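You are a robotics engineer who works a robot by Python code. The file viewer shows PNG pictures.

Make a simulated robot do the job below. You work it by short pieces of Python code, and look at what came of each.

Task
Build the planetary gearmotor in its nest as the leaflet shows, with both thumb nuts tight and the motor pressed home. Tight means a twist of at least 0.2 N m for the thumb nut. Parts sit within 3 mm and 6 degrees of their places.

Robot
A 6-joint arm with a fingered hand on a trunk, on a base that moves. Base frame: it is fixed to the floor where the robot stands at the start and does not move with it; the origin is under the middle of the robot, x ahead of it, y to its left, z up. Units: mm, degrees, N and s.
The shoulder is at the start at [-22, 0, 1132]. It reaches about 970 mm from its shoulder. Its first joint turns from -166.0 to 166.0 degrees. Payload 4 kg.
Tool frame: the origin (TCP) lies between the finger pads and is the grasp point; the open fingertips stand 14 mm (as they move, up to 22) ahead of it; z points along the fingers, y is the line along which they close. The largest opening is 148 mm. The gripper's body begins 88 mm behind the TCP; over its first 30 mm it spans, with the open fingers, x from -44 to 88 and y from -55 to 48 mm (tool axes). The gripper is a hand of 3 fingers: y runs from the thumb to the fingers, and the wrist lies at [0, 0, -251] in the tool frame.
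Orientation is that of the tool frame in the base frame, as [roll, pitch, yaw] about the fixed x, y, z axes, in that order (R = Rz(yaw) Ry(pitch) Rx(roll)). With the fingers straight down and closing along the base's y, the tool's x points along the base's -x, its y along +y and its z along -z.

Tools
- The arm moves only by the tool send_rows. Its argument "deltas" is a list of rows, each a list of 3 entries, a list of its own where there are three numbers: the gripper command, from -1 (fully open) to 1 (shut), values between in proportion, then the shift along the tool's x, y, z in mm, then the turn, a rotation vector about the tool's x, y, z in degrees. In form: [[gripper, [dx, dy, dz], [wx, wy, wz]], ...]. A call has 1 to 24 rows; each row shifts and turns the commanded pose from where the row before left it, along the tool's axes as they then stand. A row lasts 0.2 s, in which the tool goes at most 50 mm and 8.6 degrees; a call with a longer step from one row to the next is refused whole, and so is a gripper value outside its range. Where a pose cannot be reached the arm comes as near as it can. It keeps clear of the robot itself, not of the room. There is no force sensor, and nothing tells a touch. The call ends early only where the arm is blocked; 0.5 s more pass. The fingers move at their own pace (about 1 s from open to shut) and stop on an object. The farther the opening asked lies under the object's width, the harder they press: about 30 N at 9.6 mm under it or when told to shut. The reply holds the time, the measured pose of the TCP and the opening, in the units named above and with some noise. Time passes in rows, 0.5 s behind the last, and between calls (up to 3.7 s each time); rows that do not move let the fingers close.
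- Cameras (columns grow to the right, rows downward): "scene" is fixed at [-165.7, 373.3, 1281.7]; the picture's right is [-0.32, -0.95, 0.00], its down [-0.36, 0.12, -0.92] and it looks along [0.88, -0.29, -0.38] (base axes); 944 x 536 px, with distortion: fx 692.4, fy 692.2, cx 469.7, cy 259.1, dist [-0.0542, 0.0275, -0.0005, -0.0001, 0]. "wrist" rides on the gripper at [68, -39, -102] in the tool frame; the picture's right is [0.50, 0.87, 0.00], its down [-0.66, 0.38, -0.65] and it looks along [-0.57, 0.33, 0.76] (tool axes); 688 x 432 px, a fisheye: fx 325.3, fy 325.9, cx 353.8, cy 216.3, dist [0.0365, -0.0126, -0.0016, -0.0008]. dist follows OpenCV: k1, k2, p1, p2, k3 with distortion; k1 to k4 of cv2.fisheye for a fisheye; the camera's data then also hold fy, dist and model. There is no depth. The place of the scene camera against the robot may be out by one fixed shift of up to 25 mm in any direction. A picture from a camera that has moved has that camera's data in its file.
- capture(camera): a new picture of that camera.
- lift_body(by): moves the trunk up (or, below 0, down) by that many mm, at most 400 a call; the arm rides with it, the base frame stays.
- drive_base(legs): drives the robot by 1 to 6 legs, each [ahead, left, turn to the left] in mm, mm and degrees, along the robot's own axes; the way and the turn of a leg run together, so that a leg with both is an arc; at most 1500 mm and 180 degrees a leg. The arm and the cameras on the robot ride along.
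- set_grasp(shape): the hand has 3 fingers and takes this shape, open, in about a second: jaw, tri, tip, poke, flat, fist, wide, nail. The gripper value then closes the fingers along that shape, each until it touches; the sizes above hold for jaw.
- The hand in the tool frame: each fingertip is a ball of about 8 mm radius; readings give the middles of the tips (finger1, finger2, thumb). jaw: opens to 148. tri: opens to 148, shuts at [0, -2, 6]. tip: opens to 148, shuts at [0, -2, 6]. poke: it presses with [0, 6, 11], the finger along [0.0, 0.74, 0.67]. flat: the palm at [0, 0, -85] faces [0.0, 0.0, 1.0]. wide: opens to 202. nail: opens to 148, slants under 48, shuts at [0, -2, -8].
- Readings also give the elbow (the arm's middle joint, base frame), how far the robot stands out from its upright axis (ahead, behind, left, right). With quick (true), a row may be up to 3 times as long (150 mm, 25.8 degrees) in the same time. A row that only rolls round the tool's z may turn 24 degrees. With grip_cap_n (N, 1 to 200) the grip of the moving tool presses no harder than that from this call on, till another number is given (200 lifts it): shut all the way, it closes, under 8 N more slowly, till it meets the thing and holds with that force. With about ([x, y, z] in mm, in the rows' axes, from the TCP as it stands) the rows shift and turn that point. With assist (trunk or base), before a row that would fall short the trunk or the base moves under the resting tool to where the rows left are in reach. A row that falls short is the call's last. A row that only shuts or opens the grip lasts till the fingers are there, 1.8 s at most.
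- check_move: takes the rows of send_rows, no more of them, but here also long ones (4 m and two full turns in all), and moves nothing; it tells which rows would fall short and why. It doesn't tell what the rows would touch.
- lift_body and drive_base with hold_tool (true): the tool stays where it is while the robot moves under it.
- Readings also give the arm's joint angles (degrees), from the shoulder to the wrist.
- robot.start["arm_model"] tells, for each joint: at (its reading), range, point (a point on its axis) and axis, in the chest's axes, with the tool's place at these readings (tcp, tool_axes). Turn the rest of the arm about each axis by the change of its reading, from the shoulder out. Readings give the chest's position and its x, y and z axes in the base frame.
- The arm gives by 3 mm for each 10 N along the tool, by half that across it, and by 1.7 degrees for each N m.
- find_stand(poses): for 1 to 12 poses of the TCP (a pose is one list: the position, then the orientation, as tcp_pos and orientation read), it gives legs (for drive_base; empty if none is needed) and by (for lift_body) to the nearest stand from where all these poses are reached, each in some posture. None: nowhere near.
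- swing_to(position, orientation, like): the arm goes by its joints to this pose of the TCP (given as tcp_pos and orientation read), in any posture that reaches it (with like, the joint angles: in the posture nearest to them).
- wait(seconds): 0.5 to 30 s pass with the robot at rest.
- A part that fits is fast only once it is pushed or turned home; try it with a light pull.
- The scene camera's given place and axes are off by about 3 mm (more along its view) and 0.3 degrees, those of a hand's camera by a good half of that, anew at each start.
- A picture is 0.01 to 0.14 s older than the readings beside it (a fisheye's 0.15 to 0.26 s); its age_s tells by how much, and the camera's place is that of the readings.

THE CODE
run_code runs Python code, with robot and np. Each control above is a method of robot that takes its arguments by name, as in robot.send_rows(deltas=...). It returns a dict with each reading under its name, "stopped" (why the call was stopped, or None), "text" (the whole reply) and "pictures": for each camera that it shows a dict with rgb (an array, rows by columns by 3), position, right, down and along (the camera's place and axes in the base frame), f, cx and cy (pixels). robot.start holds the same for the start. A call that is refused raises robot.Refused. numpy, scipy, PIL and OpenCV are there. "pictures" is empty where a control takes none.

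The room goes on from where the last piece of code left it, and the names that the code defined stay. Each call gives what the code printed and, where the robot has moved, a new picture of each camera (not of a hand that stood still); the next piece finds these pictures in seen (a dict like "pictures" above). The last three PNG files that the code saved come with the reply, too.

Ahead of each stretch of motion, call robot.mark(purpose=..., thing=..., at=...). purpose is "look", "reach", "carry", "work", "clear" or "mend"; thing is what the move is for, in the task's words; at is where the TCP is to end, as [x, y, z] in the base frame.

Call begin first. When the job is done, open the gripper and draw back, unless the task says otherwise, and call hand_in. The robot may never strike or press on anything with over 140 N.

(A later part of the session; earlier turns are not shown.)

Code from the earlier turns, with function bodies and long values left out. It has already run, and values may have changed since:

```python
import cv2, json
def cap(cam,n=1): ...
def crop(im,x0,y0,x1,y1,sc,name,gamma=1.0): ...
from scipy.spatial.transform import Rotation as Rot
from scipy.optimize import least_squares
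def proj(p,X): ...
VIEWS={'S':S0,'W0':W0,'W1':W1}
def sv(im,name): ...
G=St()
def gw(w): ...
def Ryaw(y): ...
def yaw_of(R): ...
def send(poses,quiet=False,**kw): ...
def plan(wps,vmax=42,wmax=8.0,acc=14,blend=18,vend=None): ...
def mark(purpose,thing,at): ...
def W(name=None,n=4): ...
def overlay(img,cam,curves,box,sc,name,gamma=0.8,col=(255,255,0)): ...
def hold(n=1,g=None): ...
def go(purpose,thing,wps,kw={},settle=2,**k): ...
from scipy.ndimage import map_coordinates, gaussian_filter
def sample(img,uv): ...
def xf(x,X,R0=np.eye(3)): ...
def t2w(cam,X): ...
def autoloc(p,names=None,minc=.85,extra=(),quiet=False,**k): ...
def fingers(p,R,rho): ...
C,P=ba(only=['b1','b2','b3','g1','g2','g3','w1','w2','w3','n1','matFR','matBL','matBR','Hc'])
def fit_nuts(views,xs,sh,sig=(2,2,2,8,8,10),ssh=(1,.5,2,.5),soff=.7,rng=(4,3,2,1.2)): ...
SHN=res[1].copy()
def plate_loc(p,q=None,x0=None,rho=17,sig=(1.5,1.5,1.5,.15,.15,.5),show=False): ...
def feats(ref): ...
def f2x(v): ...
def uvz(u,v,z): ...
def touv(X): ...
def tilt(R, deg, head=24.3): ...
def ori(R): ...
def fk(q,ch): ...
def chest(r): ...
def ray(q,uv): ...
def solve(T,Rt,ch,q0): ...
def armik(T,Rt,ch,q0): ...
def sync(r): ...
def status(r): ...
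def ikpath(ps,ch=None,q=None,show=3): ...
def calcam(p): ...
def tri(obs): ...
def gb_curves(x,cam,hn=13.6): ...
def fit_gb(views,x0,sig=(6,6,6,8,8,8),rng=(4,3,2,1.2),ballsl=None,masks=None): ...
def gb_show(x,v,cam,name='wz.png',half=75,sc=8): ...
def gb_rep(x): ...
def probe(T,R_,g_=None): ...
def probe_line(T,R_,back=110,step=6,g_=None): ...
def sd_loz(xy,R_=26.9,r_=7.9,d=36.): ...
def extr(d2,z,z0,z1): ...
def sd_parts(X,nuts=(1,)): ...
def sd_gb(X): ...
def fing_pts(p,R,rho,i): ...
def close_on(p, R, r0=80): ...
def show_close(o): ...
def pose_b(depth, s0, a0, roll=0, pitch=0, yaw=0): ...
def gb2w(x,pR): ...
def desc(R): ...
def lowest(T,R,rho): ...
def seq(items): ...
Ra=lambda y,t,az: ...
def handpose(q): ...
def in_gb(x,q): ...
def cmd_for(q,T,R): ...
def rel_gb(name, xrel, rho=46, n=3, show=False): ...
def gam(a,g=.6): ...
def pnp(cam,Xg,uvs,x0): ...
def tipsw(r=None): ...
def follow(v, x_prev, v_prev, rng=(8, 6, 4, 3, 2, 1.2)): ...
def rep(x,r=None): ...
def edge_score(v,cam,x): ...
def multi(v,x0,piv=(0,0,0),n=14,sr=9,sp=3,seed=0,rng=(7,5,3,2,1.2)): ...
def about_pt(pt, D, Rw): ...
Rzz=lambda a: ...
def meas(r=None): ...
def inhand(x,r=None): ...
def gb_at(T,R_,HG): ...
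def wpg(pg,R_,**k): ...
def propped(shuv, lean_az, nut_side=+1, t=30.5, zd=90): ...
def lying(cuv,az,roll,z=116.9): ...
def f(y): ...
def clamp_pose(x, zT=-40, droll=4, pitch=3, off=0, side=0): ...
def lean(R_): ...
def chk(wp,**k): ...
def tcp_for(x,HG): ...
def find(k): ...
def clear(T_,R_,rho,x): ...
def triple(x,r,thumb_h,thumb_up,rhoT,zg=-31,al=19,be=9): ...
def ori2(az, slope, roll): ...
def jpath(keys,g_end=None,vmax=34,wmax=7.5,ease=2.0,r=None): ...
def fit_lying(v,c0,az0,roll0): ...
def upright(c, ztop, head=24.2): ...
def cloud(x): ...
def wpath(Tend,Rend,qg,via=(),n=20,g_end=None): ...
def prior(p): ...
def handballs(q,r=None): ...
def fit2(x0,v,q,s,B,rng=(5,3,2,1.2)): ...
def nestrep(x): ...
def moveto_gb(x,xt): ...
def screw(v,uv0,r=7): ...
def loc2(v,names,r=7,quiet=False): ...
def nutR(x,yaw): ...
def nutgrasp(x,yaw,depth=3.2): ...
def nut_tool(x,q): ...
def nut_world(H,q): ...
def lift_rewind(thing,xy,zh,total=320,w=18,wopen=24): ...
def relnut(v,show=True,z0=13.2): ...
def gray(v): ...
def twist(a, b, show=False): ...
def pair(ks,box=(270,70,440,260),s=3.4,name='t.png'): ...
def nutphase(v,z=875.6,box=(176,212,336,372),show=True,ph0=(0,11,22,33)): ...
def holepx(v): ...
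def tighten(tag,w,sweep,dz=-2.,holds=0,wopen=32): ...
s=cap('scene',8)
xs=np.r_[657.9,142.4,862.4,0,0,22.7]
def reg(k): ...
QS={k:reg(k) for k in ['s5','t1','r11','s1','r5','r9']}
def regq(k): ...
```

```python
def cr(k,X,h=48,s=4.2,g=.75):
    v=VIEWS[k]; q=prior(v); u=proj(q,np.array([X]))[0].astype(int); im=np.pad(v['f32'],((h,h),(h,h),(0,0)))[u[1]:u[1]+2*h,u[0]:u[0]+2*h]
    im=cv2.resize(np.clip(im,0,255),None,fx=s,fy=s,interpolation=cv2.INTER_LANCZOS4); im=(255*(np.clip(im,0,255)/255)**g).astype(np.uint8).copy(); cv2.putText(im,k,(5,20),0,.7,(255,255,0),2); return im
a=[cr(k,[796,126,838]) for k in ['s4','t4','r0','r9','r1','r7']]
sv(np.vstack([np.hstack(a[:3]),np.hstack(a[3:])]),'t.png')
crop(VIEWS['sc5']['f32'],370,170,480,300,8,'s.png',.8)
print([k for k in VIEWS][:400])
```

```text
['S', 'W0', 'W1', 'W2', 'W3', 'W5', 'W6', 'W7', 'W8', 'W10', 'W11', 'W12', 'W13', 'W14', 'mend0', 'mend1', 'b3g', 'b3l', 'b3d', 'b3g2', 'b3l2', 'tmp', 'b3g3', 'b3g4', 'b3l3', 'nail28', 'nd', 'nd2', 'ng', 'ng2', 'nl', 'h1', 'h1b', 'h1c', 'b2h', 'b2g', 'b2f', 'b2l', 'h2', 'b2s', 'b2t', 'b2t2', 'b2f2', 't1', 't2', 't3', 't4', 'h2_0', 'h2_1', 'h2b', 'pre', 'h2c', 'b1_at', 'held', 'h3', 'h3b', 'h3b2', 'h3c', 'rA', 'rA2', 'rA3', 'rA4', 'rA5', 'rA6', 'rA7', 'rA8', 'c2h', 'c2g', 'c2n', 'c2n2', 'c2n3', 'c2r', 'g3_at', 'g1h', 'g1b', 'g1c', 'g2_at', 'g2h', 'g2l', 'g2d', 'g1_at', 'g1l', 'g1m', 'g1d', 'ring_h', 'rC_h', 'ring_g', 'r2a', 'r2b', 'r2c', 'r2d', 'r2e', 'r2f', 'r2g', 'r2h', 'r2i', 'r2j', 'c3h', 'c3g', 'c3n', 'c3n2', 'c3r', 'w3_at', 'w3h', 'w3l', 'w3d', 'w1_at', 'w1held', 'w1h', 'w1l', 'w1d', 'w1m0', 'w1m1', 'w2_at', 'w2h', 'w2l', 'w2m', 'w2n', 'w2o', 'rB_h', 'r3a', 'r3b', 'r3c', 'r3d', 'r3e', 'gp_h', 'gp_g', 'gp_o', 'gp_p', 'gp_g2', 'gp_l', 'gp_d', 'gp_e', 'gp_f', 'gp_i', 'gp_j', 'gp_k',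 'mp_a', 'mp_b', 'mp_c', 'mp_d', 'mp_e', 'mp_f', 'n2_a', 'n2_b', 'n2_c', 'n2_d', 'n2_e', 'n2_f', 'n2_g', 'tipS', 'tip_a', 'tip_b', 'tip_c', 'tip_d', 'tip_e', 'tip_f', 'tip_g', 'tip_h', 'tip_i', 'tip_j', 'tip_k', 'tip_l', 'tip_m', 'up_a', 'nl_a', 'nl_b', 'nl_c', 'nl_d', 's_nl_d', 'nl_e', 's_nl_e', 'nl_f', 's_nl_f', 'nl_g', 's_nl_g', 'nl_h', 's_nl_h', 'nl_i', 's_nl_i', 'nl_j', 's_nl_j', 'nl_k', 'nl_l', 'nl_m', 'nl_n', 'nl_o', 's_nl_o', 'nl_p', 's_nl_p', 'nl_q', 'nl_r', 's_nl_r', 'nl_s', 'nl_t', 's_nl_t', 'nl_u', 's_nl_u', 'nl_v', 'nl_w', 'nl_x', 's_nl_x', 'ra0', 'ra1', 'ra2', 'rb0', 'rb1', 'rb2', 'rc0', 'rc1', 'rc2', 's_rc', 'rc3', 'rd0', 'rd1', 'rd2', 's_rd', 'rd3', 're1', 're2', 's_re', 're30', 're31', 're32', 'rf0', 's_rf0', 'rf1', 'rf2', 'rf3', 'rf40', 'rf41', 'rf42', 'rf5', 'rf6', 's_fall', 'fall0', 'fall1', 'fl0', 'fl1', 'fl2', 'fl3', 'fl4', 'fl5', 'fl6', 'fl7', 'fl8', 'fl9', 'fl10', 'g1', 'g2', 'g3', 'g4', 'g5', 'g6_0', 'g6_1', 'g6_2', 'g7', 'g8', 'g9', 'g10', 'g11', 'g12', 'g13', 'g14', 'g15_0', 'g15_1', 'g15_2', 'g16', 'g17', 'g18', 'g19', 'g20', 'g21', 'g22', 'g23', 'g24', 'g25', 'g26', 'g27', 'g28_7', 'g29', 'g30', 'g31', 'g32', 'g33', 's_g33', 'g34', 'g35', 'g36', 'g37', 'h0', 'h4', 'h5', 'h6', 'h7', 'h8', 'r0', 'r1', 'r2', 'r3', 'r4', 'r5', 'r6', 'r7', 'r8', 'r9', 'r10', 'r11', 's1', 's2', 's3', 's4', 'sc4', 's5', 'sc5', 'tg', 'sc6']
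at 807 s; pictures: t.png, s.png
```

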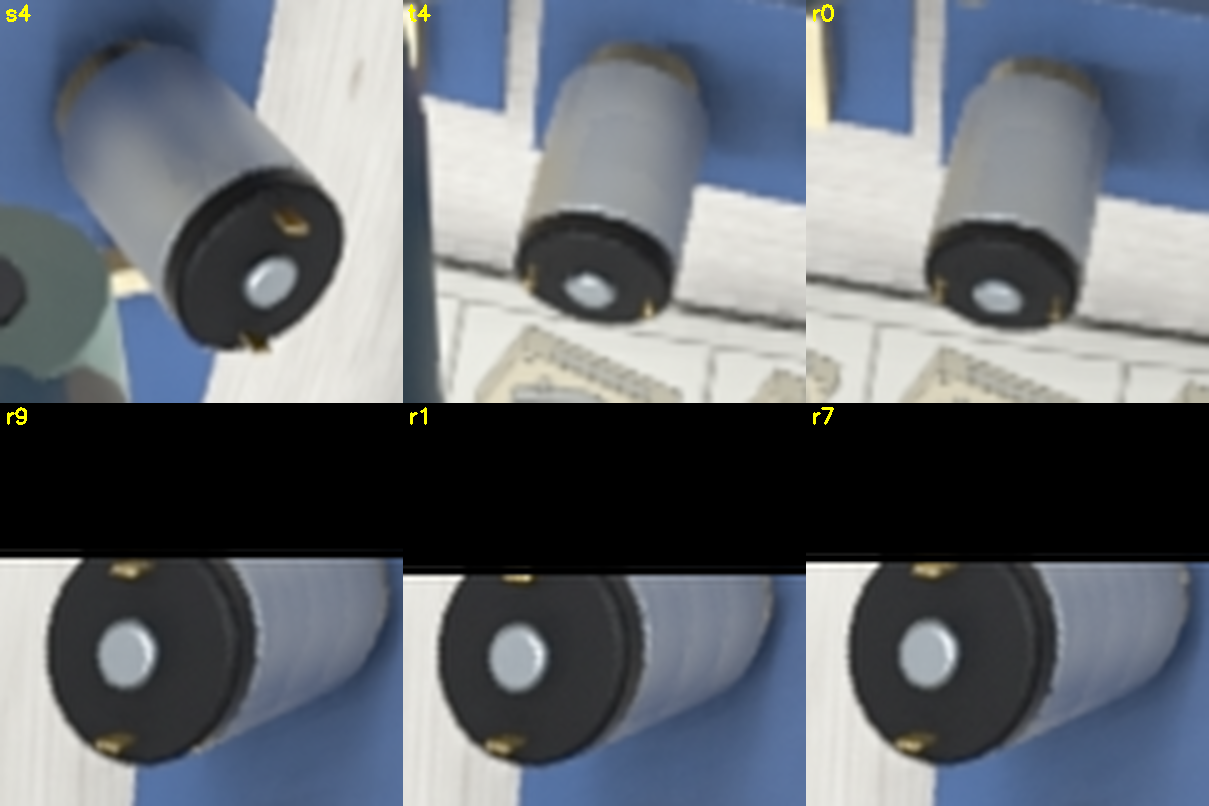

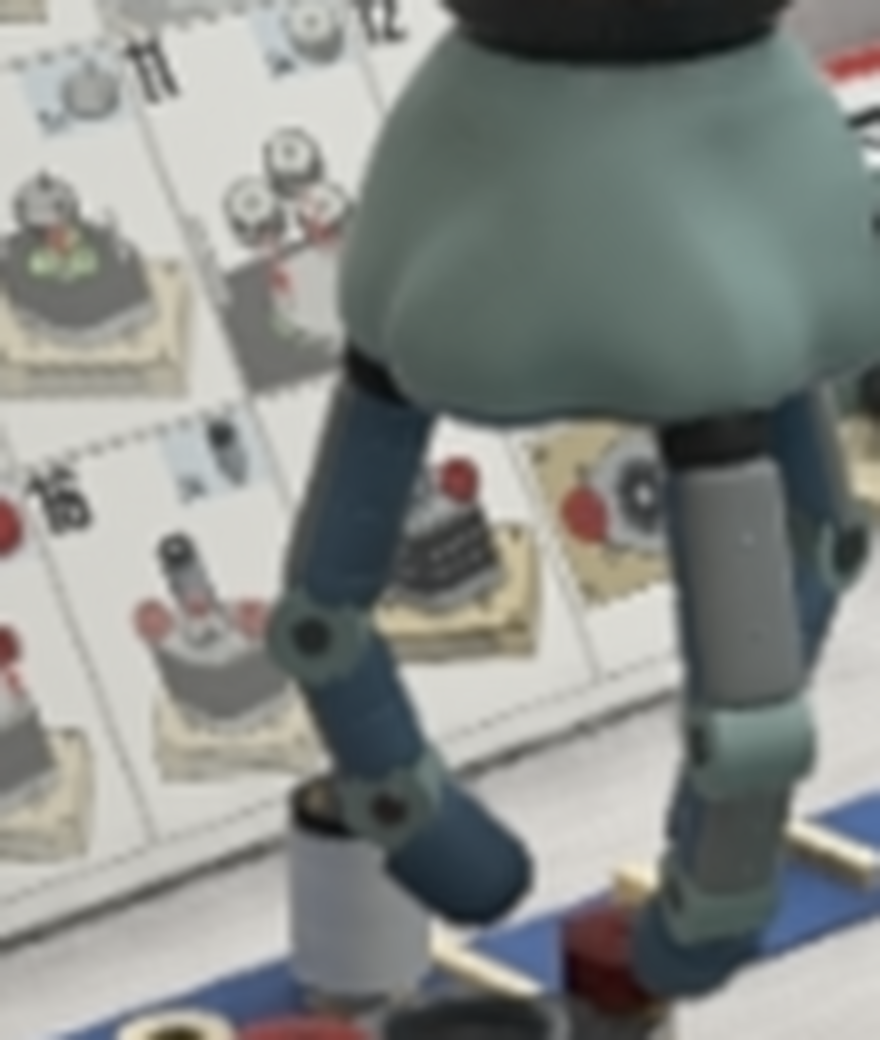

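```python
def cr2(k,u,h=40,s=6,g=.9,rot=0):
    v=VIEWS[k]; im=np.pad(v['f32'],((h,h),(h,h),(0,0)))[u[1]:u[1]+2*h,u[0]:u[0]+2*h]
    im=cv2.resize(np.clip(im,0,255),None,fx=s,fy=s,interpolation=cv2.INTER_LANCZOS4); im=(255*(np.clip(im,0,255)/255)**g).astype(np.uint8); return np.rot90(im,rot).copy()
a=[cr2('t4',(92,302),rot=2),cr2('s4',(628,297),rot=0),cr2('s4',(658,262)),cr2('s5',(42,242),rot=2),cr2('s5',(105,262),rot=2),cr2('t1',(95,268),rot=2)]
sv(np.vstack([np.hstack(a[:3]),np.hstack(a[3:])]),'t.png')
```

```text
at 807 s; pictures: t.png
```

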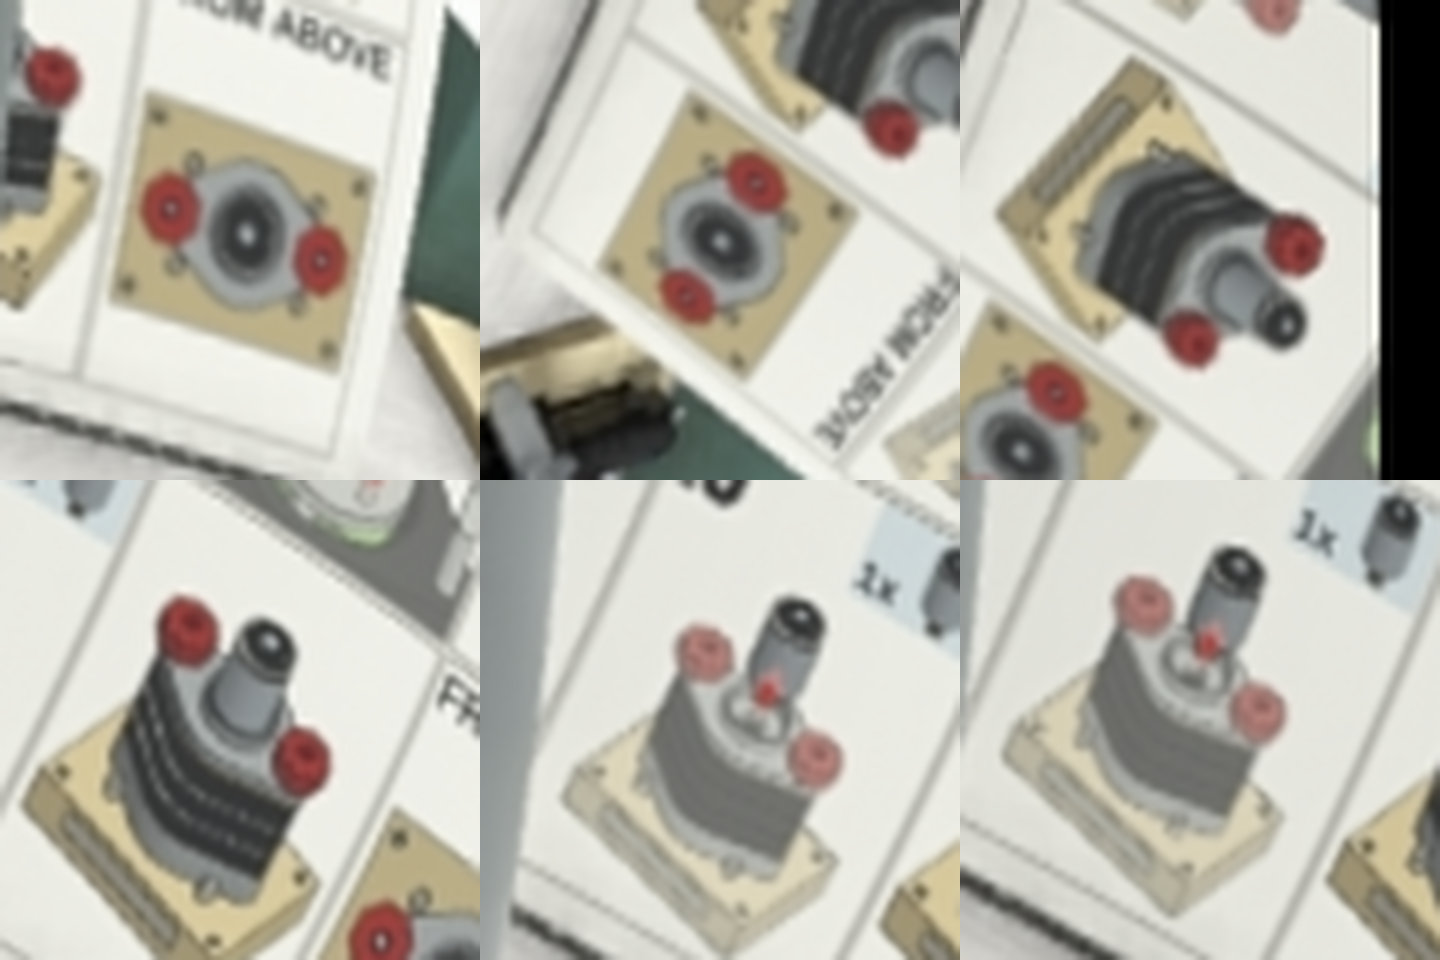

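```python
def mcurves(x,q):
    # x: centre of the can's bottom(3), tilt rx,ry, R, can length, total length, cap R
    Rm=Rot.from_rotvec(np.radians([x[3],x[4],0])).as_matrix(); c=Rm.T@(q['position']-x[:3]); a0=np.arctan2(c[1],c[0]); da=np.arccos(min(1,x[5]/np.hypot(c[0],c[1])))
    def arc(r,z,a,b,n=30): t=np.linspace(a,b,n); return np.c_[r*np.cos(t),r*np.sin(t),np.full(n,z)]
    def line(a): return np.c_[np.full(20,x[5]*np.cos(a)),np.full(20,x[5]*np.sin(a)),np.linspace(2,x[6]-1,20)]
    cs=[arc(x[5],0,a0-da*.9,a0+da*.9),arc(x[5],x[6],a0-da*.9,a0+da*.9),arc(x[8],x[7],a0+da,a0+2*np.pi-da,40),line(a0-da),line(a0+da)]
    return [c_@Rm.T+x[:3] for c_ in cs]
def medge(views,x0,sig,rng=(4,3,2,1.2),masks=None):
    n=len(x0); y=np.r_[x0,np.zeros(3*len(views))]; y0=y.copy(); sg=np.r_[sig,np.ones(3*len(views))*.25]
    for R_ in rng:
        items=[]
        for vi,(im,q) in enumerate(views):
            g2=(255*(np.clip(im,0,255)/255)**.7).astype(np.float32)
            for ci,cu in enumerate(mcurves(y[:n],q)):
                uv=proj(q,cu+y[n+3*vi:][:3]); ok=(uv[:,0]>6)&(uv[:,0]<im.shape[1]-6)&(uv[:,1]>6)&(uv[:,1]<im.shape[0]-6)
                if masks: ok=ok&masks[vi](cu,ci)
                t=np.gradient(uv,axis=0); t/=np.linalg.norm(t,axis=1)[:,None]+1e-9; nn=np.stack([t[:,1],-t[:,0]],1)
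                s=np.arange(-R_,R_+.01,.1); pts=np.clip(uv[:,None]+nn[:,None]*s[None,:,None],1,[im.shape[1]-3,im.shape[0]-3])
                g=np.linalg.norm(sample(g2,pts+nn[:,None]*.7)-sample(g2,pts-nn[:,None]*.7),axis=-1); g=gaussian_filter(g,(0,3)); j=g.argmax(1); mag=g.max(1)
                items.append((vi,ci,uv+nn*s[j][:,None],nn,ok*(mag>4)*(j>0)*(j<len(s)-1)*np.minimum(1,mag/20)))
        def f(y):
            cs=[mcurves(y[:n],q) for im,q in views]
            return np.r_[np.concatenate([((proj(views[vi][1],cs[vi][ci]+y[n+3*vi:][:3])-tg)*nn).sum(1)*wt/.4 for vi,ci,tg,nn,wt in items]),(y-y0)/sg]
        r_=least_squares(f,y,loss='soft_l1'); y=r_.x
    wt=np.concatenate([it[4] for it in items]); e=r_.fun[:len(wt)][wt>0]*.4
    return y[:n],y[n:].reshape(-1,3),round(float(np.sqrt(np.mean(e**2))),2)
def mshow(views,x,off=None,h=48,s=5,name='t.png'):
    a=[]
    for i,(im,q) in enumerate(views):
        u=proj(q,x[None,:3]+[0,0,x[7]/2])[0].astype(int); b=(int(np.clip(u[0]-h,0,im.shape[1]-2*h)),int(np.clip(u[1]-h,0,im.shape[0]-2*h)))
        a.append(overlay(im,q,[c_[::2]+(0 if off is None else off[i]) for c_ in mcurves(x,q)],(b[0],b[1],b[0]+2*h,b[1]+2*h),s,None,gamma=.75))
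    if len(a)>3:
        if len(a)%2: a.append(a[-1]*0)
        m=len(a)//2; sv(np.vstack([np.hstack(a[:m]),np.hstack(a[m:])]),name)
    else: sv(np.hstack(a),name)
ks=['t4','r0','r9','s4','r1']; MV=[(VIEWS[k]['f32'],autoloc(VIEWS[k],search=5,minc=.7)) for k in ks]+[(VIEWS['sc6']['f32'],C['S'])]
xm,off,e=medge(MV[:5],np.array([796,126,815,0,0,14,36,40,13.7]),np.array([3,3,3,.1,.1,1,4,4,1]),rng=(6,4,3,2,1.2)); print(xm.round(2),off.round(2),e); mshow(MV,xm)
```

```text
loc shift [-0.55  0.63  0.18] [-0.16 -0.    0.06] {'nsFR': 0.17, 'nsFL': 0.05, 'bsFL': 0.15, 'bsFR': 0.24, 'matFR': 0.23, 'matFL': 0.53}
  loc shift [-0.45 -0.05 -0.34] [ 0.02 -0.03  0.03] {'nsFR': 0.09, 'nsFL': 0.11, 'bsFL': 0.12, 'bsFR': 0.07, 'matFR': 0.27, 'matFL': 0.29}
  loc shift [ 1.18  0.32 -0.09] [ 0.08 -0.11 -0.03] {'nsBR': 0.09}
  loc shift [0.27 0.2  0.1 ] [0.01 0.05 0.  ] {'bsFR': 0.04}
  loc shift [ 0.09 -0.75 -0.26] [0.09 0.05 0.04] {'nsBR': 0.07}
[795.18 126.81 818.73  -0.15  -0.07  13.74  32.78  36.27  13.25] [[-0.05 -0.31 -0.24]
 [-0.02 -0.33 -0.29]
 [-0.04  0.51  0.28]
 [ 0.1  -0.06  0.06]
 [ 0.01  0.74  0.15]] 0.25
at 807 s; pictures: t.png
```

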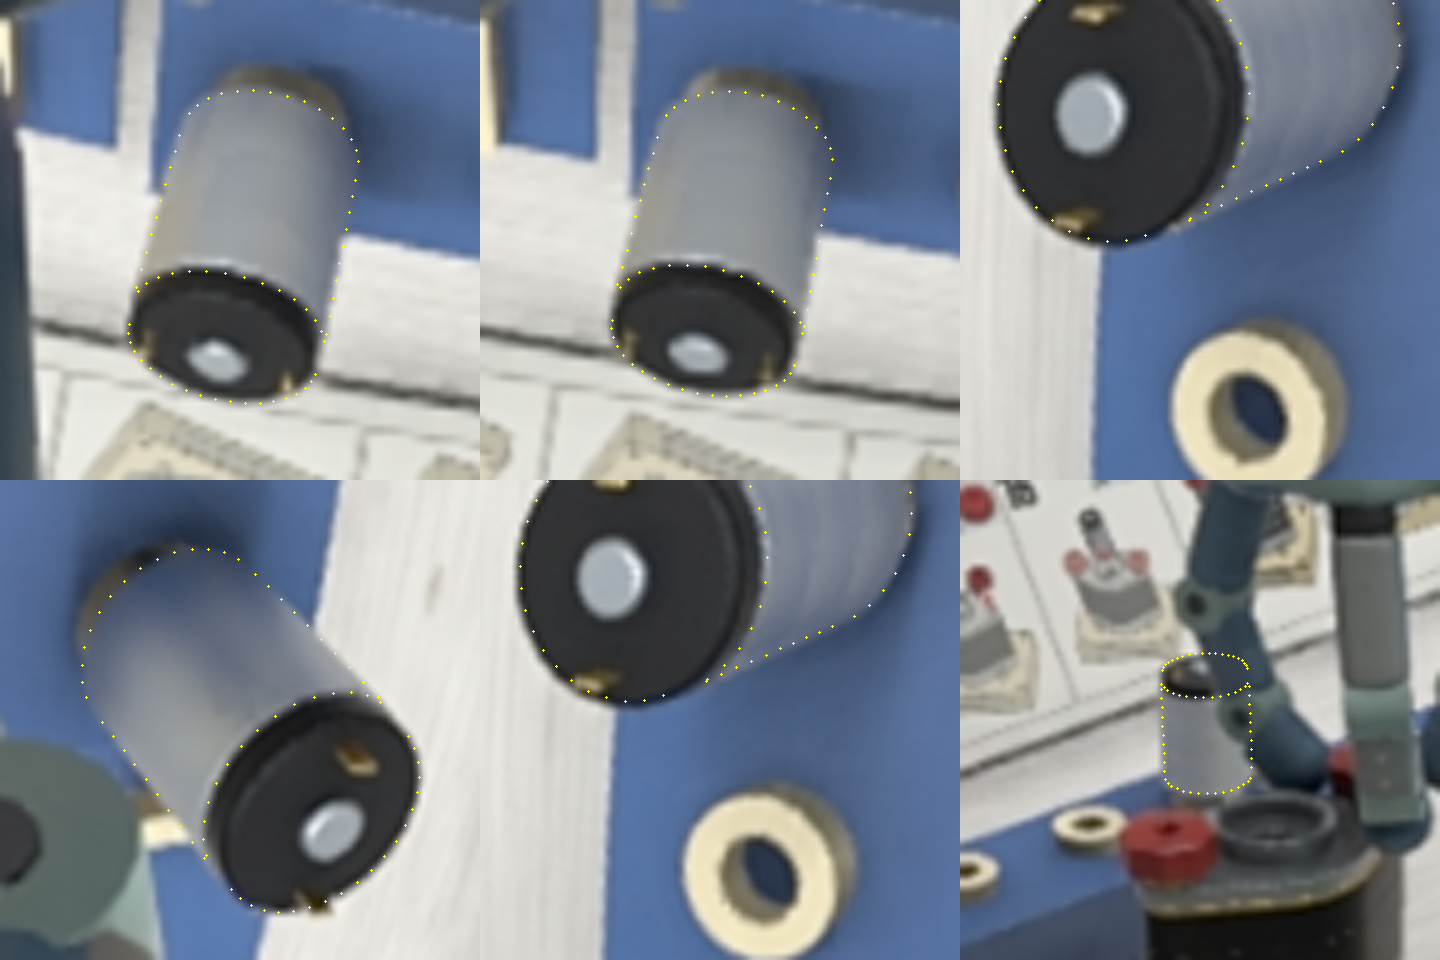

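```python
P0=G.p.copy()
wps=[dict(p=P0+[0,0,3],w=37,v=8,b=2),dict(p=P0+[0,0,27],w=38,v=25,b=12),dict(p=[785,125.5,897],yaw=174,w=46,v=42,b=14),dict(p=[794.6,127.1,881],yaw=174,w=46,v=25)]
ps,t=chk(wps); print(t[:300])
ps=plan(wps); k=next(i for i,p_ in enumerate(ps) if p_[0][2]>896)+1
for p_ in ps: print(p_[0].round(1),round(yaw_of(p_[1])),round((1-p_[2])*74))
```

```text
every row is in reach
[672.  109.9 884.7] 191 37
[676.1 110.5 900.1] 191 38
[703.3 114.3 900.8] 186 40
[740.8 119.4 899.1] 181 43
[773.1 123.9 897.6] 176 45
[789.7 126.3 889.2] 174 46
[794.6 127.1 881. ] 174 46
at 807 s; pictures: scene, wrist
```

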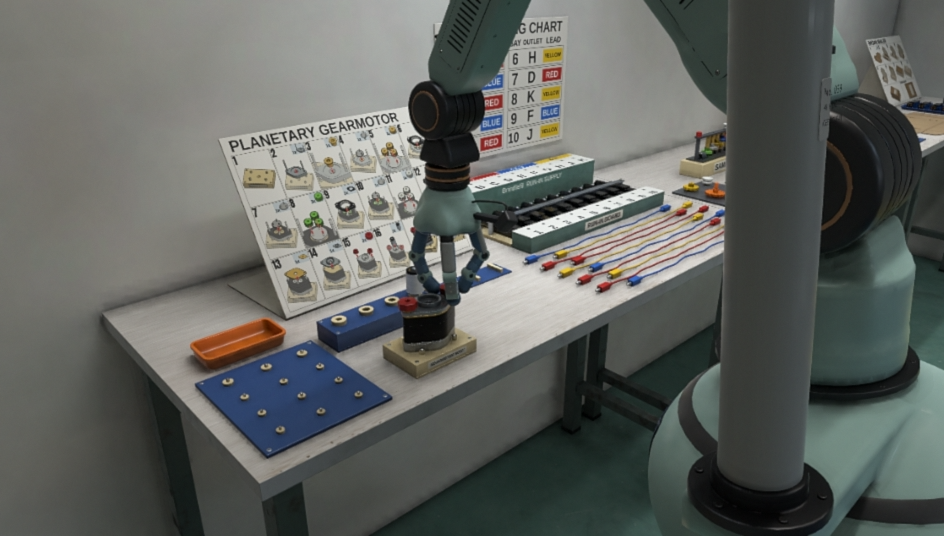

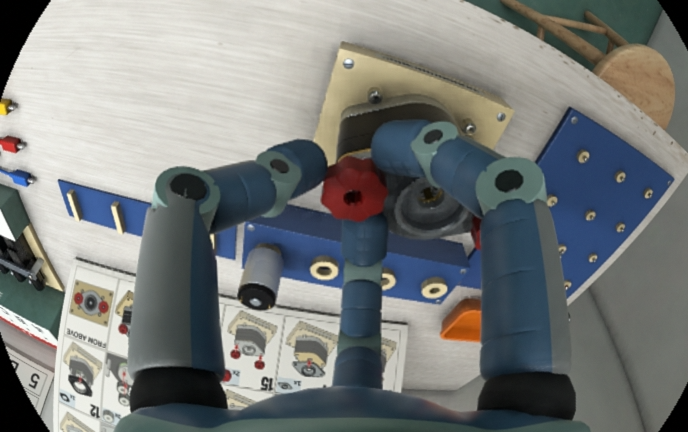

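```python
P0=G.p.copy(); R0=G.R.copy()
ps=[(P0,R0,gw(37)),(P0+[0,0,2.5],R0,gw(37)),(P0+[0,0,8],R0,gw(37)),(P0+[0,0,17],R0,gw(37))]
sp,sg=G.p.copy(),G.g; G.p,G.g=ps[-1][0].copy(),gw(37)
ps2=plan([dict(p=P0+[0,0,28],w=38,v=25,b=9),dict(p=[785,125.5,897],yaw=174,w=46,v=42,b=14),dict(p=[794.6,127.1,881],yaw=174,w=46,v=25)])
G.p,G.g=sp,sg
mark('clear','right thumb nut',ps[-1][0]+[0,0,8]); mark('reach','motor',ps2[-1][0])
r=send(ps+ps2+[ps2[-1]]*2)
v=W('m1',6); q=autoloc(v,search=5,minc=.7); T=t2w(q,[0,0,0]); print(T)
MV2=[(v['f32'],q)]
xm2,off,e=medge(MV2+MV[:4],xm,np.array([3,3,3,.1,.1,1,4,4,1])); print(xm2.round(2),off.round(2),e); mshow(MV2,xm2,off,h=60,s=7)
s=cap('scene',8); VIEWS['sc7']=s; crop(s['f32'],375,235,480,375,7,'s.png',.7)
```

```text
t 810.1 tcp [793.2 125.6 879.2] cmd [794.6 127.1 881. ] err [-1.4 -1.5 -1.8] rot err [-0.01 -0.1  -0.2 ] yaw 174.0 w 46.2 stopped None
   tips [[25.9, 15.5, 5.7], [-27.2, 15.2, 5.9], [0.4, -30.8, 6.3]] q [2.3, 42.2, 0.0, 85.7, 0.4, 44.9, -61.9]
  loc shift [ 0.12  0.64 -0.01] [-0.04  0.01  0.14] {'bsFL': 0.09, 'bsFR': 0.07}
[795.27 126.45 879.51]
[795.44 126.74 818.49  -0.14  -0.04  13.79  32.84  36.29  13.22] [[ 0.3   0.11  0.01]
 [-0.06 -0.14 -0.19]
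 [-0.02 -0.17 -0.23]
 [-0.19  0.69  0.34]
 [ 0.04 -0.08  0.12]] 0.27
at 810 s; pictures: scene, wrist, t.png, s.png
```

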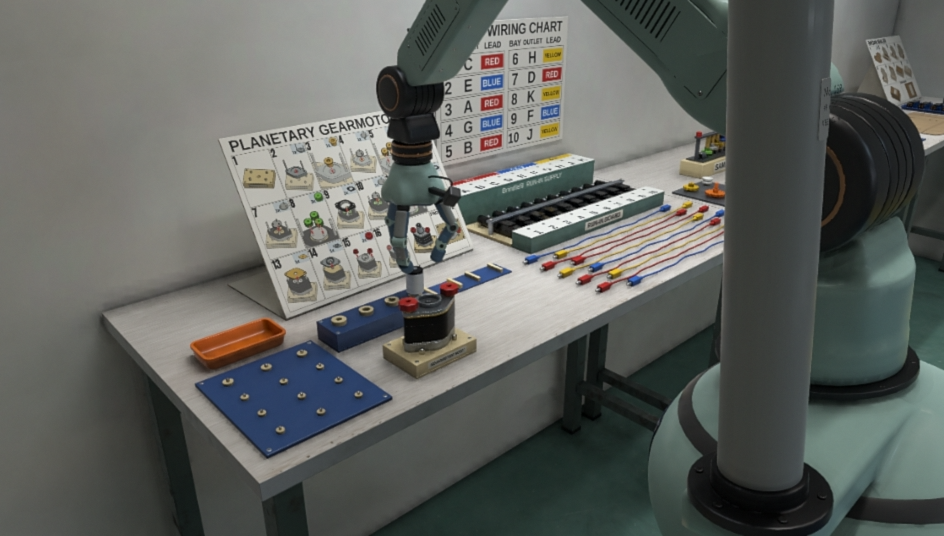

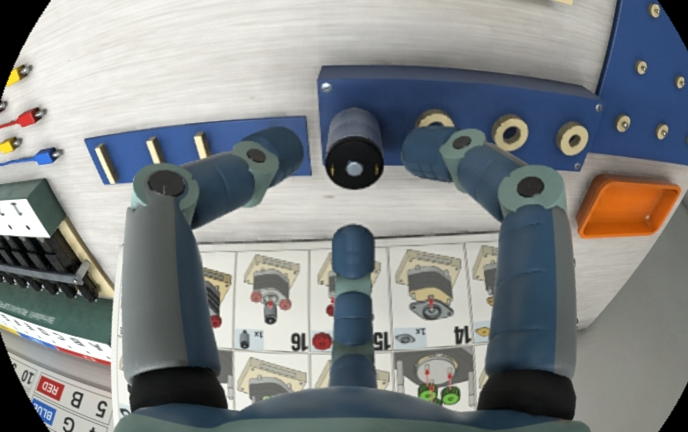

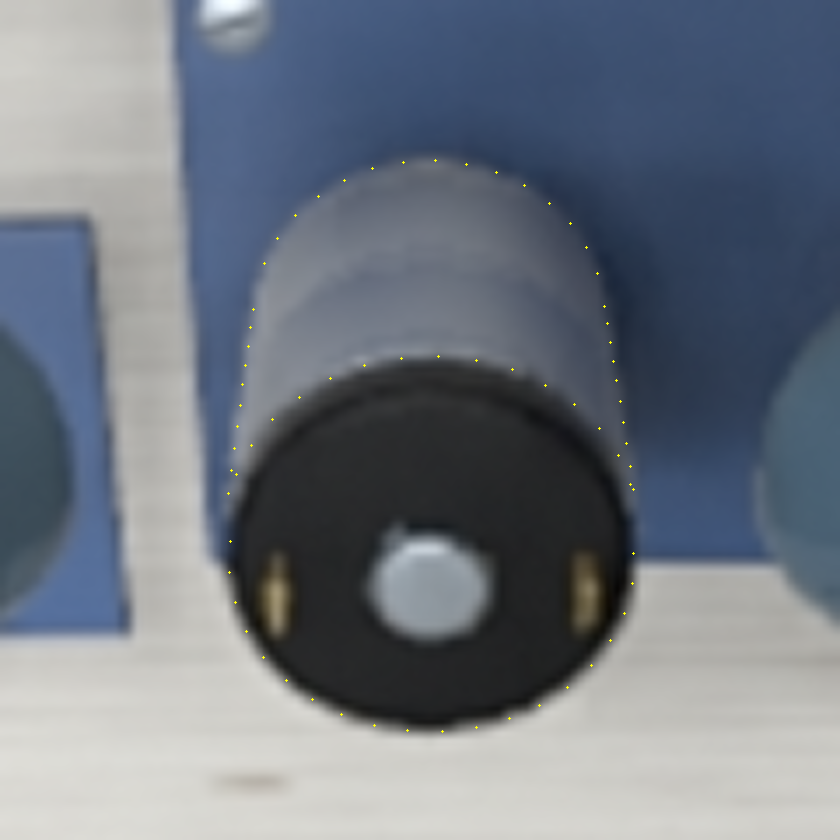

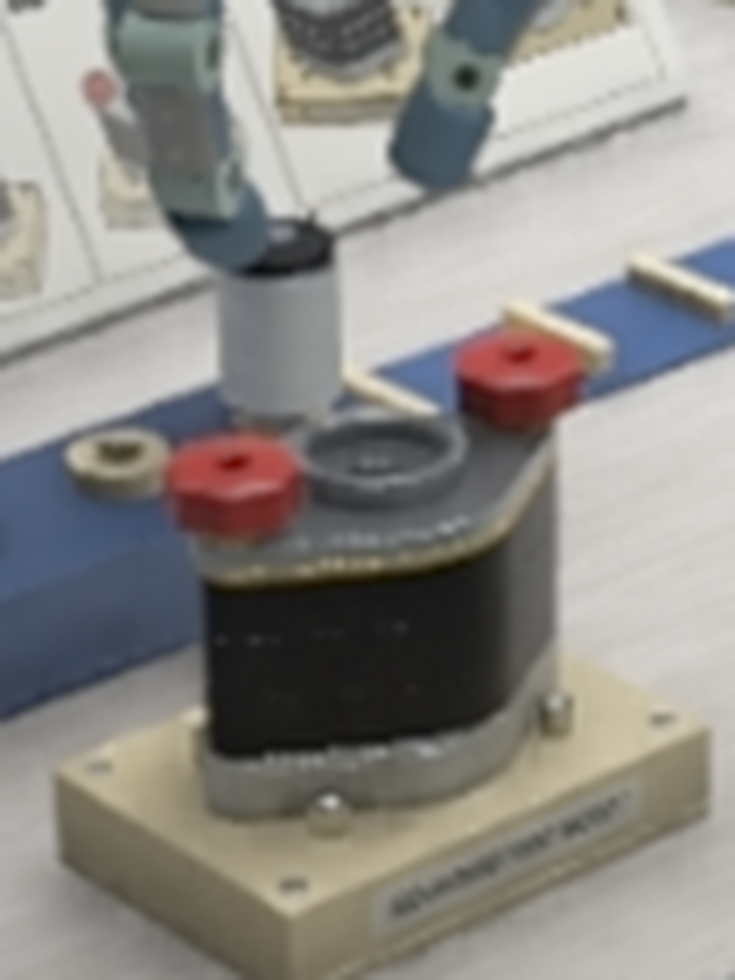

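```python
r=go('reach','motor',[dict(p=[795.0,127.5,850.6],yaw=174,w=38,v=20)],settle=2)
v=W('m2',6); q=autoloc(v,search=5,minc=.7); T=t2w(q,[0,0,0]); print(T)
MV2=[(v['f32'],q)]
xm3,off,e=medge(MV2,xm2,np.array([2,2,.3,.1,.1,.05,.1,.1,.05])); print(xm3.round(2),off.round(2),e,'motor-T',(xm3[:3]+off[0]-T).round(2)); mshow(MV2,xm3,off,h=70,s=6)
```

```text
t 811.5 tcp [794.3 124.5 849.8] cmd [795.  127.5 850.6] err [-0.7 -3.  -0.8] rot err [-0.01 -0.1  -0.2 ] yaw 174.0 w 39.0 stopped None
   tips [[23.7, 14.4, 6.1], [-24.1, 13.9, 5.8], [-0.1, -26.9, 6.8]] q [2.3, 45.4, 0.0, 85.2, 0.4, 42.1, -62.0]
  loc shift [-0.03  0.04  0.18] [-0.01  0.02  0.  ] {'bsFL': 0.02, 'bsFR': 0.01}
[796.12 126.09 849.49]
[795.37 126.01 818.65  -0.13  -0.    13.88  33.06  36.06  13.22] [[-0.   -0.01  0.1 ]] 0.26 motor-T [ -0.75  -0.08 -30.74]
at 812 s; pictures: scene, wrist, t.png
```

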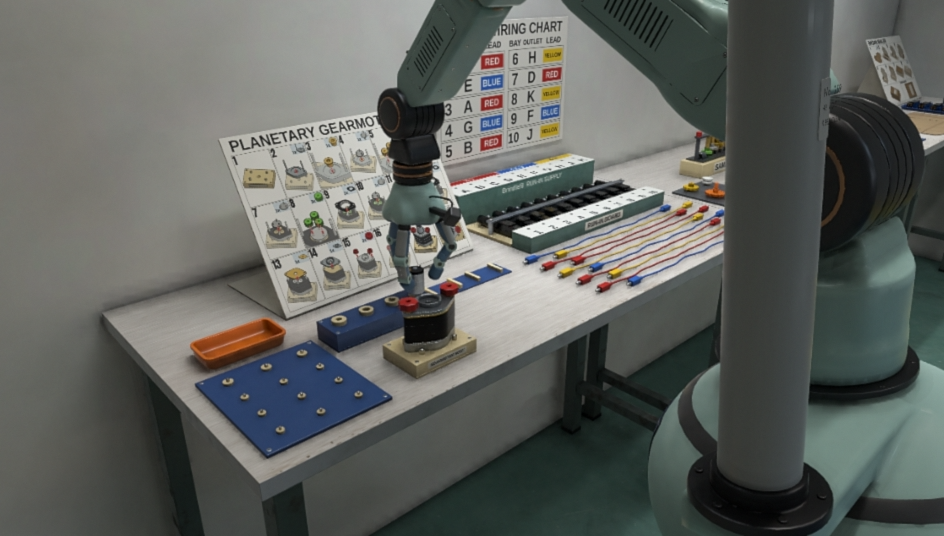

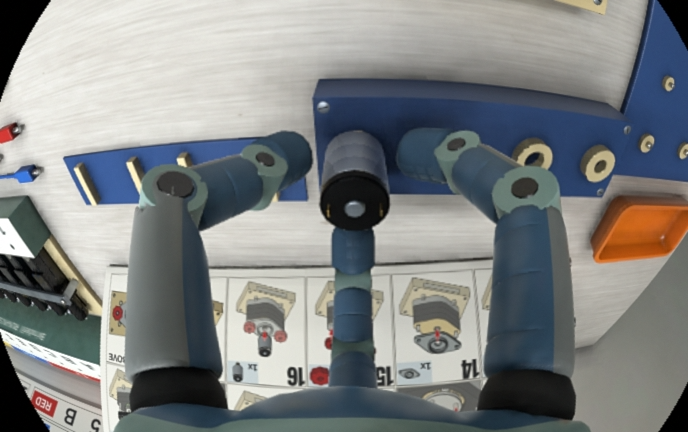

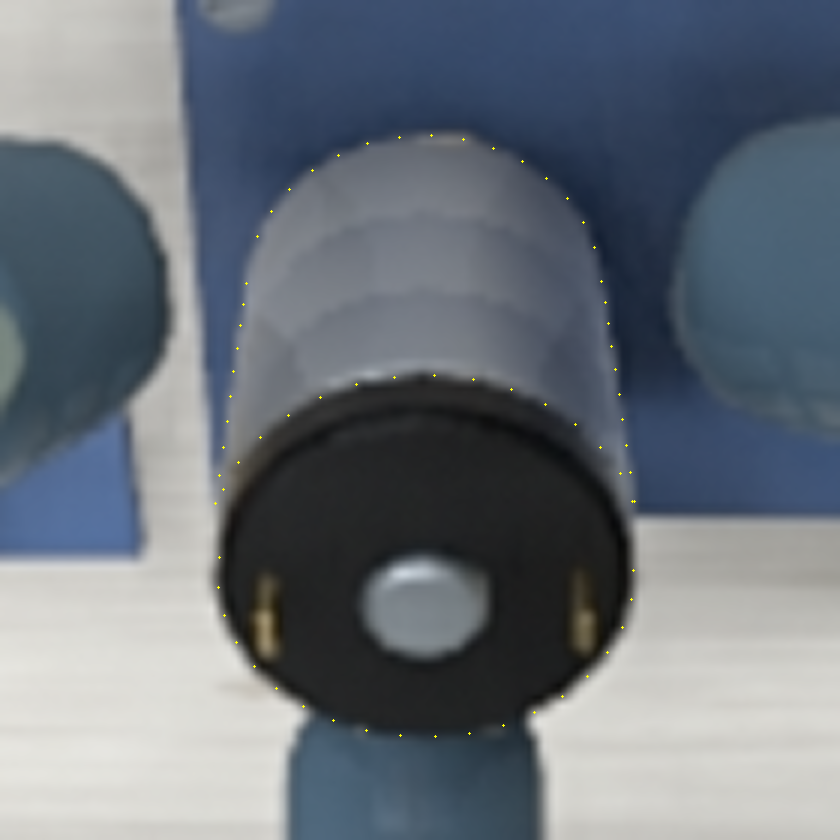

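```python
mark('reach','motor',G.p); r=send([(G.p+[-.4,0,0],G.R,gw(31))]); r=send(hold(1,gw(21))+hold(1,gw(21)),grip_cap_n=200)
v=W('m3',4); q=autoloc(v,search=5,minc=.7,quiet=True); T=t2w(q,[0,0,0])
xg,off,e=medge([(v['f32'],q)],xm3,np.array([2,2,.5,3,3,.03,.05,.05,.03])); print(xg.round(2),e,'motor-T',(xg[:3]+off[0]-T).round(2))
if np.hypot(xg[3],xg[4])<4 and r['width']>22:
    P0=G.p.copy()
    ps=[(P0+[0,0,d],G.R,G.g) for d in (3,8,15,24,36,50,62,70,73)]
    mark('carry','motor',ps[-1][0]); r=send(ps+[ps[-1]]*2)
v=W('m4',6); s=cap('scene',10); VIEWS['sc8']=s; crop(s['f32'],385,200,455,310,9,'s.png',.7)
pair(['m3','m4'],box=(270,100,440,260),s=3.6)
```

```text
t 812.4 tcp [794.3 124.6 849.8] cmd [794.6 127.5 850.6] err [-0.3 -2.9 -0.8] rot err [-0.01 -0.1  -0.2 ] yaw 174.0 w 31.5 stopped None
   tips [[16.9, 9.5, 4.1], [-16.9, 8.3, 4.2], [0.1, -20.1, 4.3]] q [2.3, 45.4, 0.0, 85.2, 0.4, 42.1, -62.0]
t 813.3 tcp [794.4 124.5 849.6] cmd [794.6 127.5 850.6] err [-0.2 -3.  -1. ] rot err [-0.01 -0.1  -0.2 ] yaw 174.0 w 31.9 stopped None
   tips [[16.0, 8.2, 3.3], [-15.7, 8.4, 4.3], [0.5, -19.6, 3.5]] q [2.3, 45.4, 0.0, 85.2, 0.4, 42.1, -62.0]
[795.27 125.29 819.28   1.39  -0.2   13.87  33.06  36.08  13.24] 0.26 motor-T [ -0.87  -0.89 -29.97]
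t 815.6 tcp [794.2 126.4 921.5] cmd [794.6 127.5 923.6] err [-0.4 -1.1 -2.1] rot err [-0.01 -0.1  -0.2 ] yaw 174.0 w 31.9 stopped None
   tips [[16.0, 8.2, 3.3], [-15.7, 8.4, 4.3], [0.5, -19.6, 3.5]] q [2.3, 38.2, 0.0, 85.3, 0.4, 49.3, -61.8]
at 816 s; pictures: scene, wrist, s.png, t.png
```

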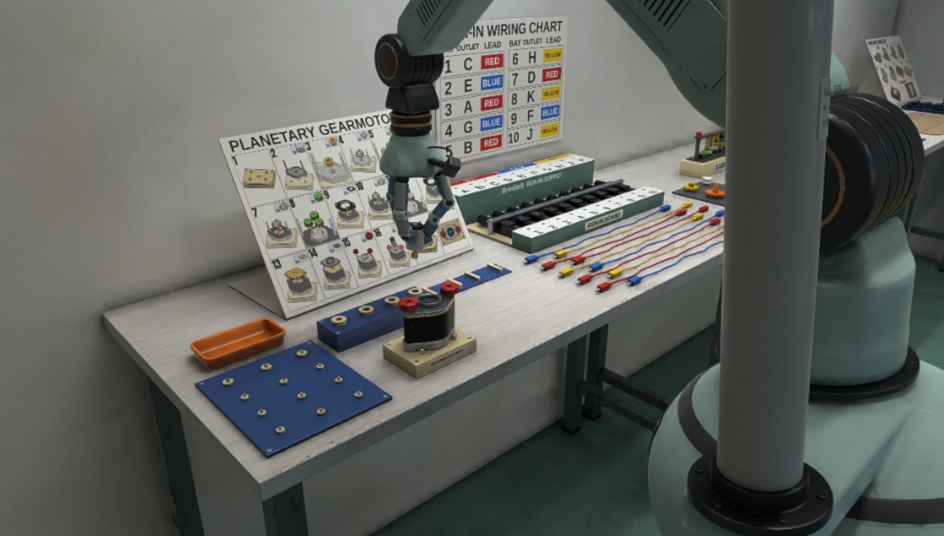

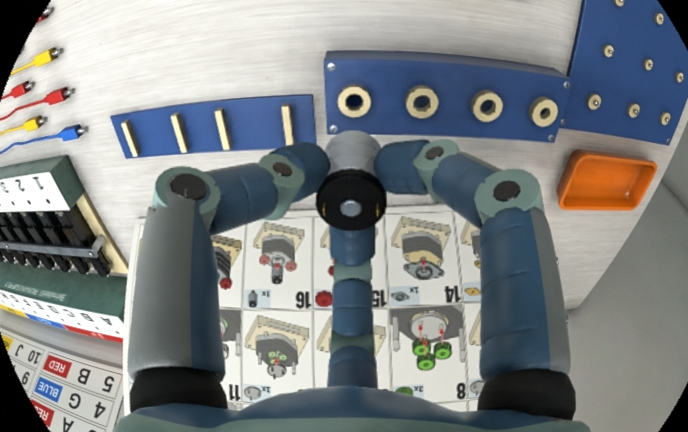

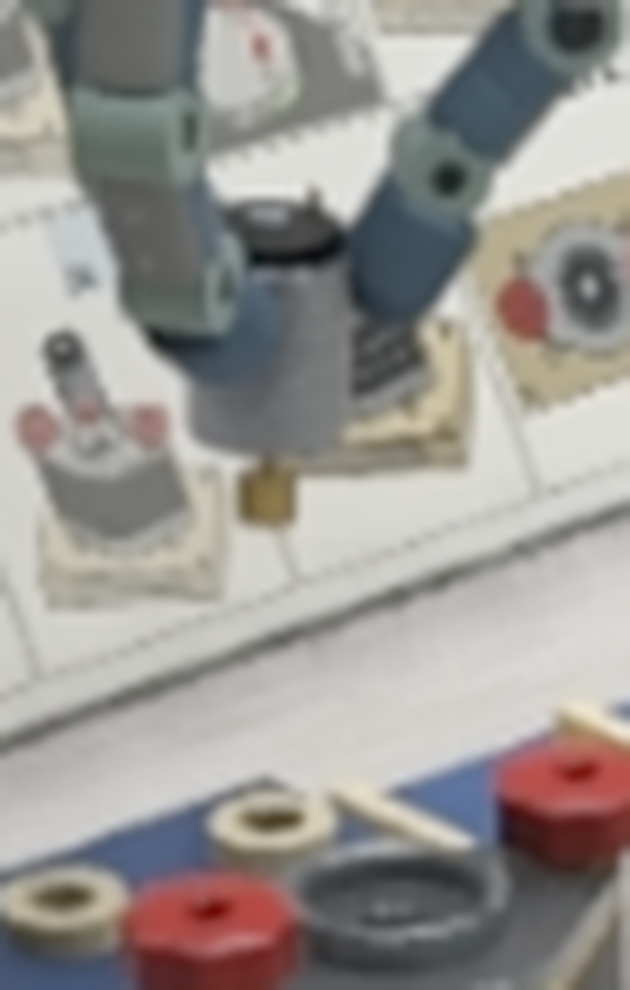

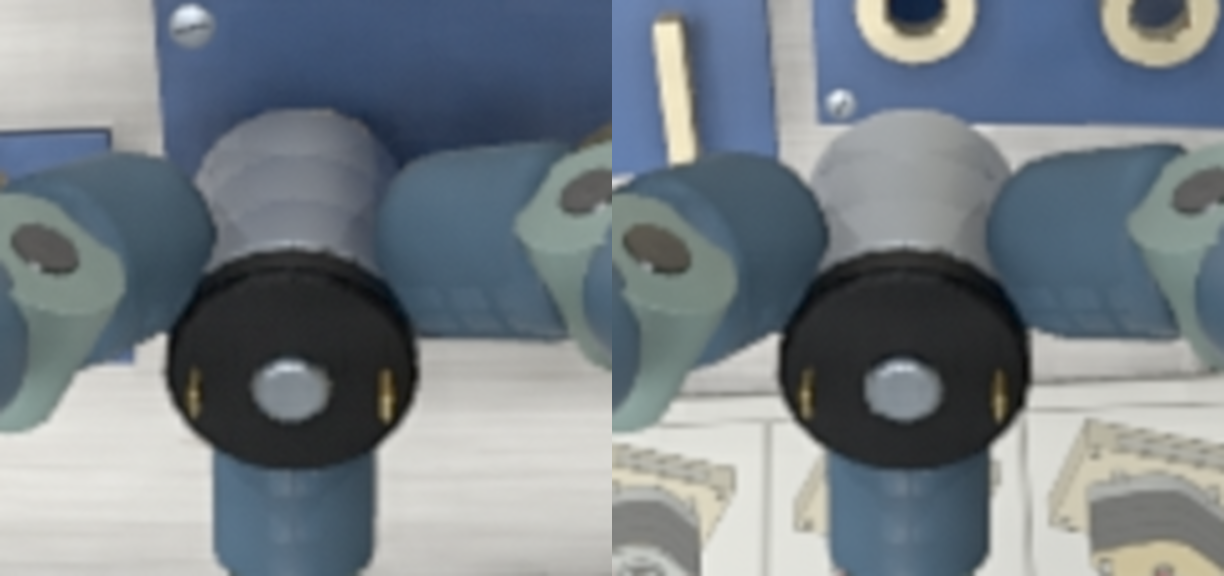

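```python
def occl(q,p,R,rho=21.5,pad=1.0):
    caps=fingers(p,R,rho)
    def m(cu,ci):
        ok=np.ones(len(cu),bool); o=q['position']; d=cu-o; L=np.linalg.norm(d,axis=1); d=d/L[:,None]
        for a,b,r_ in caps:
            for t in np.linspace(0,1,6):
                c=a+(b-a)*t; s=d@(c-o); dist=np.linalg.norm((c-o)-d*s[:,None],axis=1); ok&=~((dist<r_+pad)&(s<L+2))
        return ok
    return m
def fit_motor(v,x0,sig,s=None,q=None,show=True,extra=None,name='t.png'):
    q=autoloc(v,search=5,minc=.7,quiet=True) if q is None else q; p,R=handpose(q)[:2]
    views=[(v['f32'],q)]+([(s['f32'],C['S'])] if s is not None else [])
    ms=[occl(qq,p,R) for im,qq in views]
    if extra: ms=[(lambda cu,ci,m=m:m(cu,ci)&extra(cu,ci)) for m in ms]
    x,off,e=medge(views,x0,np.array(sig),rng=(3,2,1.5,1.2),masks=ms)
    ax=Rot.from_rotvec(np.radians([x[3],x[4],0])).as_matrix()[:,2]
    if show: mshow(views,x,off,h=56,s=6,name=name)
    return x,off,e,R.T@(x[:3]+off[0]-p),R.T@ax,q
v=VIEWS['m4']; q=autoloc(v,search=5,minc=.7); T=t2w(q,[0,0,0])
x0=np.r_[T+[-.87,-.89,-30],1.3,-.2,13.85,33.0,36.1,13.24]
for s_ in (None,VIEWS['sc8']):
    x,off,e,bt,at,q=fit_motor(v,x0,[2,2,1.5,3,3,.03,.1,.1,.03],s=s_); print(x.round(2),off.round(2),e,'bottom in tool',bt.round(2),'axis',np.degrees(at[:2]).round(2))
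```

```text
  loc shift [-0.1  -0.26  0.28] [ 0.02 -0.02  0.04] {'bsFL': 0.07, 'bsFR': 0.08}
[794.54 126.02 892.52   1.63  -0.3   13.79  32.98  36.19  13.26] [[-0.  0. -0.]] 0.33 bottom in tool [ 0.8  -0.88 30.15] axis [-0.05 -1.51]
[794.71 126.17 891.85   1.51  -0.2   13.82  33.01  36.32  13.27] [[ 0.06 -0.08  0.2 ]
 [-0.06  0.09 -0.25]] 0.36 bottom in tool [ 0.58 -0.79 30.62] axis [-0.14 -1.38]
at 816 s; pictures: t.png
```

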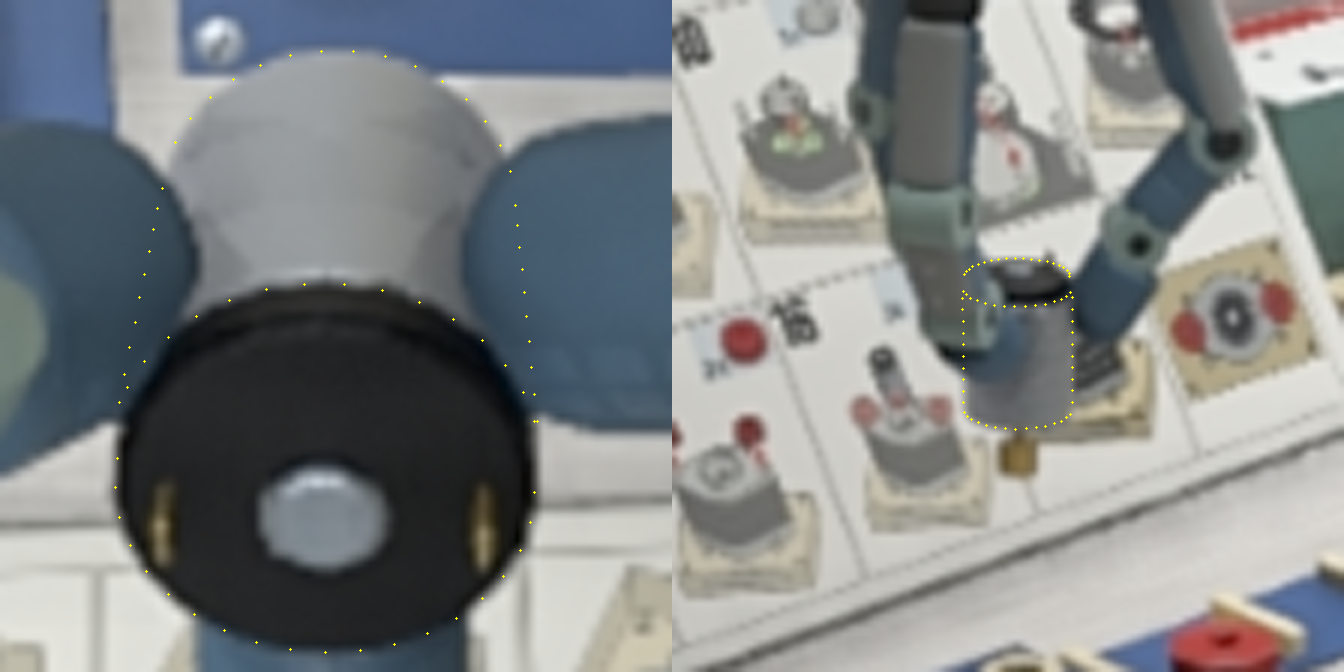

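```python
BT=np.array([.7,-.85,30.4]); AT=np.array([np.radians(-.1),np.radians(-1.45),-1.]); AT/=np.linalg.norm(AT)
def Rmot(yaw):
    R=Ryaw(yaw); a=R@AT; ax=np.cross(a,[0,0,1.]); return Rot.from_rotvec(ax/np.linalg.norm(ax)*np.arcsin(np.linalg.norm(ax))).as_matrix()@R
SOCK=np.array([657.85,142.3,862.4]); OFFM=np.array([.6,-.6,.3])
def pmot(h,yaw,d=(0,0)): R=Rmot(yaw); return SOCK+[d[0],d[1],h]-R@BT-OFFM,R
p1,R1=pmot(34,173); p2,R2=pmot(26,173); print(p1,R1@AT)
r=go('carry','motor',[dict(p=p1+[6,-1,0],R=R1,v=40,b=7),dict(p=p2,R=R2,v=20)],settle=3)
v=W('m5',6); s=cap('scene',10); VIEWS['sc9']=s
q=autoloc(v,search=5,minc=.7); T,Rh=handpose(q); print(T,G.p)
x0=np.r_[T+Rh@BT,0,0,13.8,33.0,36.2,13.26]
x,off,e,bt,at,q=fit_motor(v,x0,[2,2,.5,2,2,.03,.1,.1,.03],s=s,q=q); print(x.round(2),off.round(2),e,'bottom in tool',bt.round(2),'axis',np.degrees(at[:2]).round(2))
crop(s['f32'],395,235,465,335,9,'s.png',.7)
```

```text
[658.09 144.43 926.47] [-0. -0.  1.]
t 817.5 tcp [659.  143.1 917.2] cmd [658.09 144.43 918.47] err [ 0.91 -1.33 -1.27] rot err [ 0.06  0.09 -0.2 ] yaw 173.0 w 31.9 stopped None
   tips [[16.0, 8.2, 3.3], [-15.7, 8.4, 4.3], [0.5, -19.6, 3.5]] q [-6.8, 26.1, 0.0, 110.8, -3.2, 36.9, -49.0]
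  loc shift [ 0.69 -0.17 -0.09] [-0.07 -0.01  0.01] {'nsFR': 0.22, 'nsFL': 0.11, 'matFR': 0.26, 'matFL': 0.23}
[659.66 144.32 917.67] [658.09 144.43 918.47]
[658.79 143.1  887.21   0.12   0.1   13.79  33.01  36.28  13.27] [[-0.   -0.19  0.05]
 [ 0.    0.2  -0.07]] 0.28 bottom in tool [ 0.78 -0.79 30.45] axis [-0.27 -1.45]
at 818 s; pictures: scene, wrist, t.png, s.png
```

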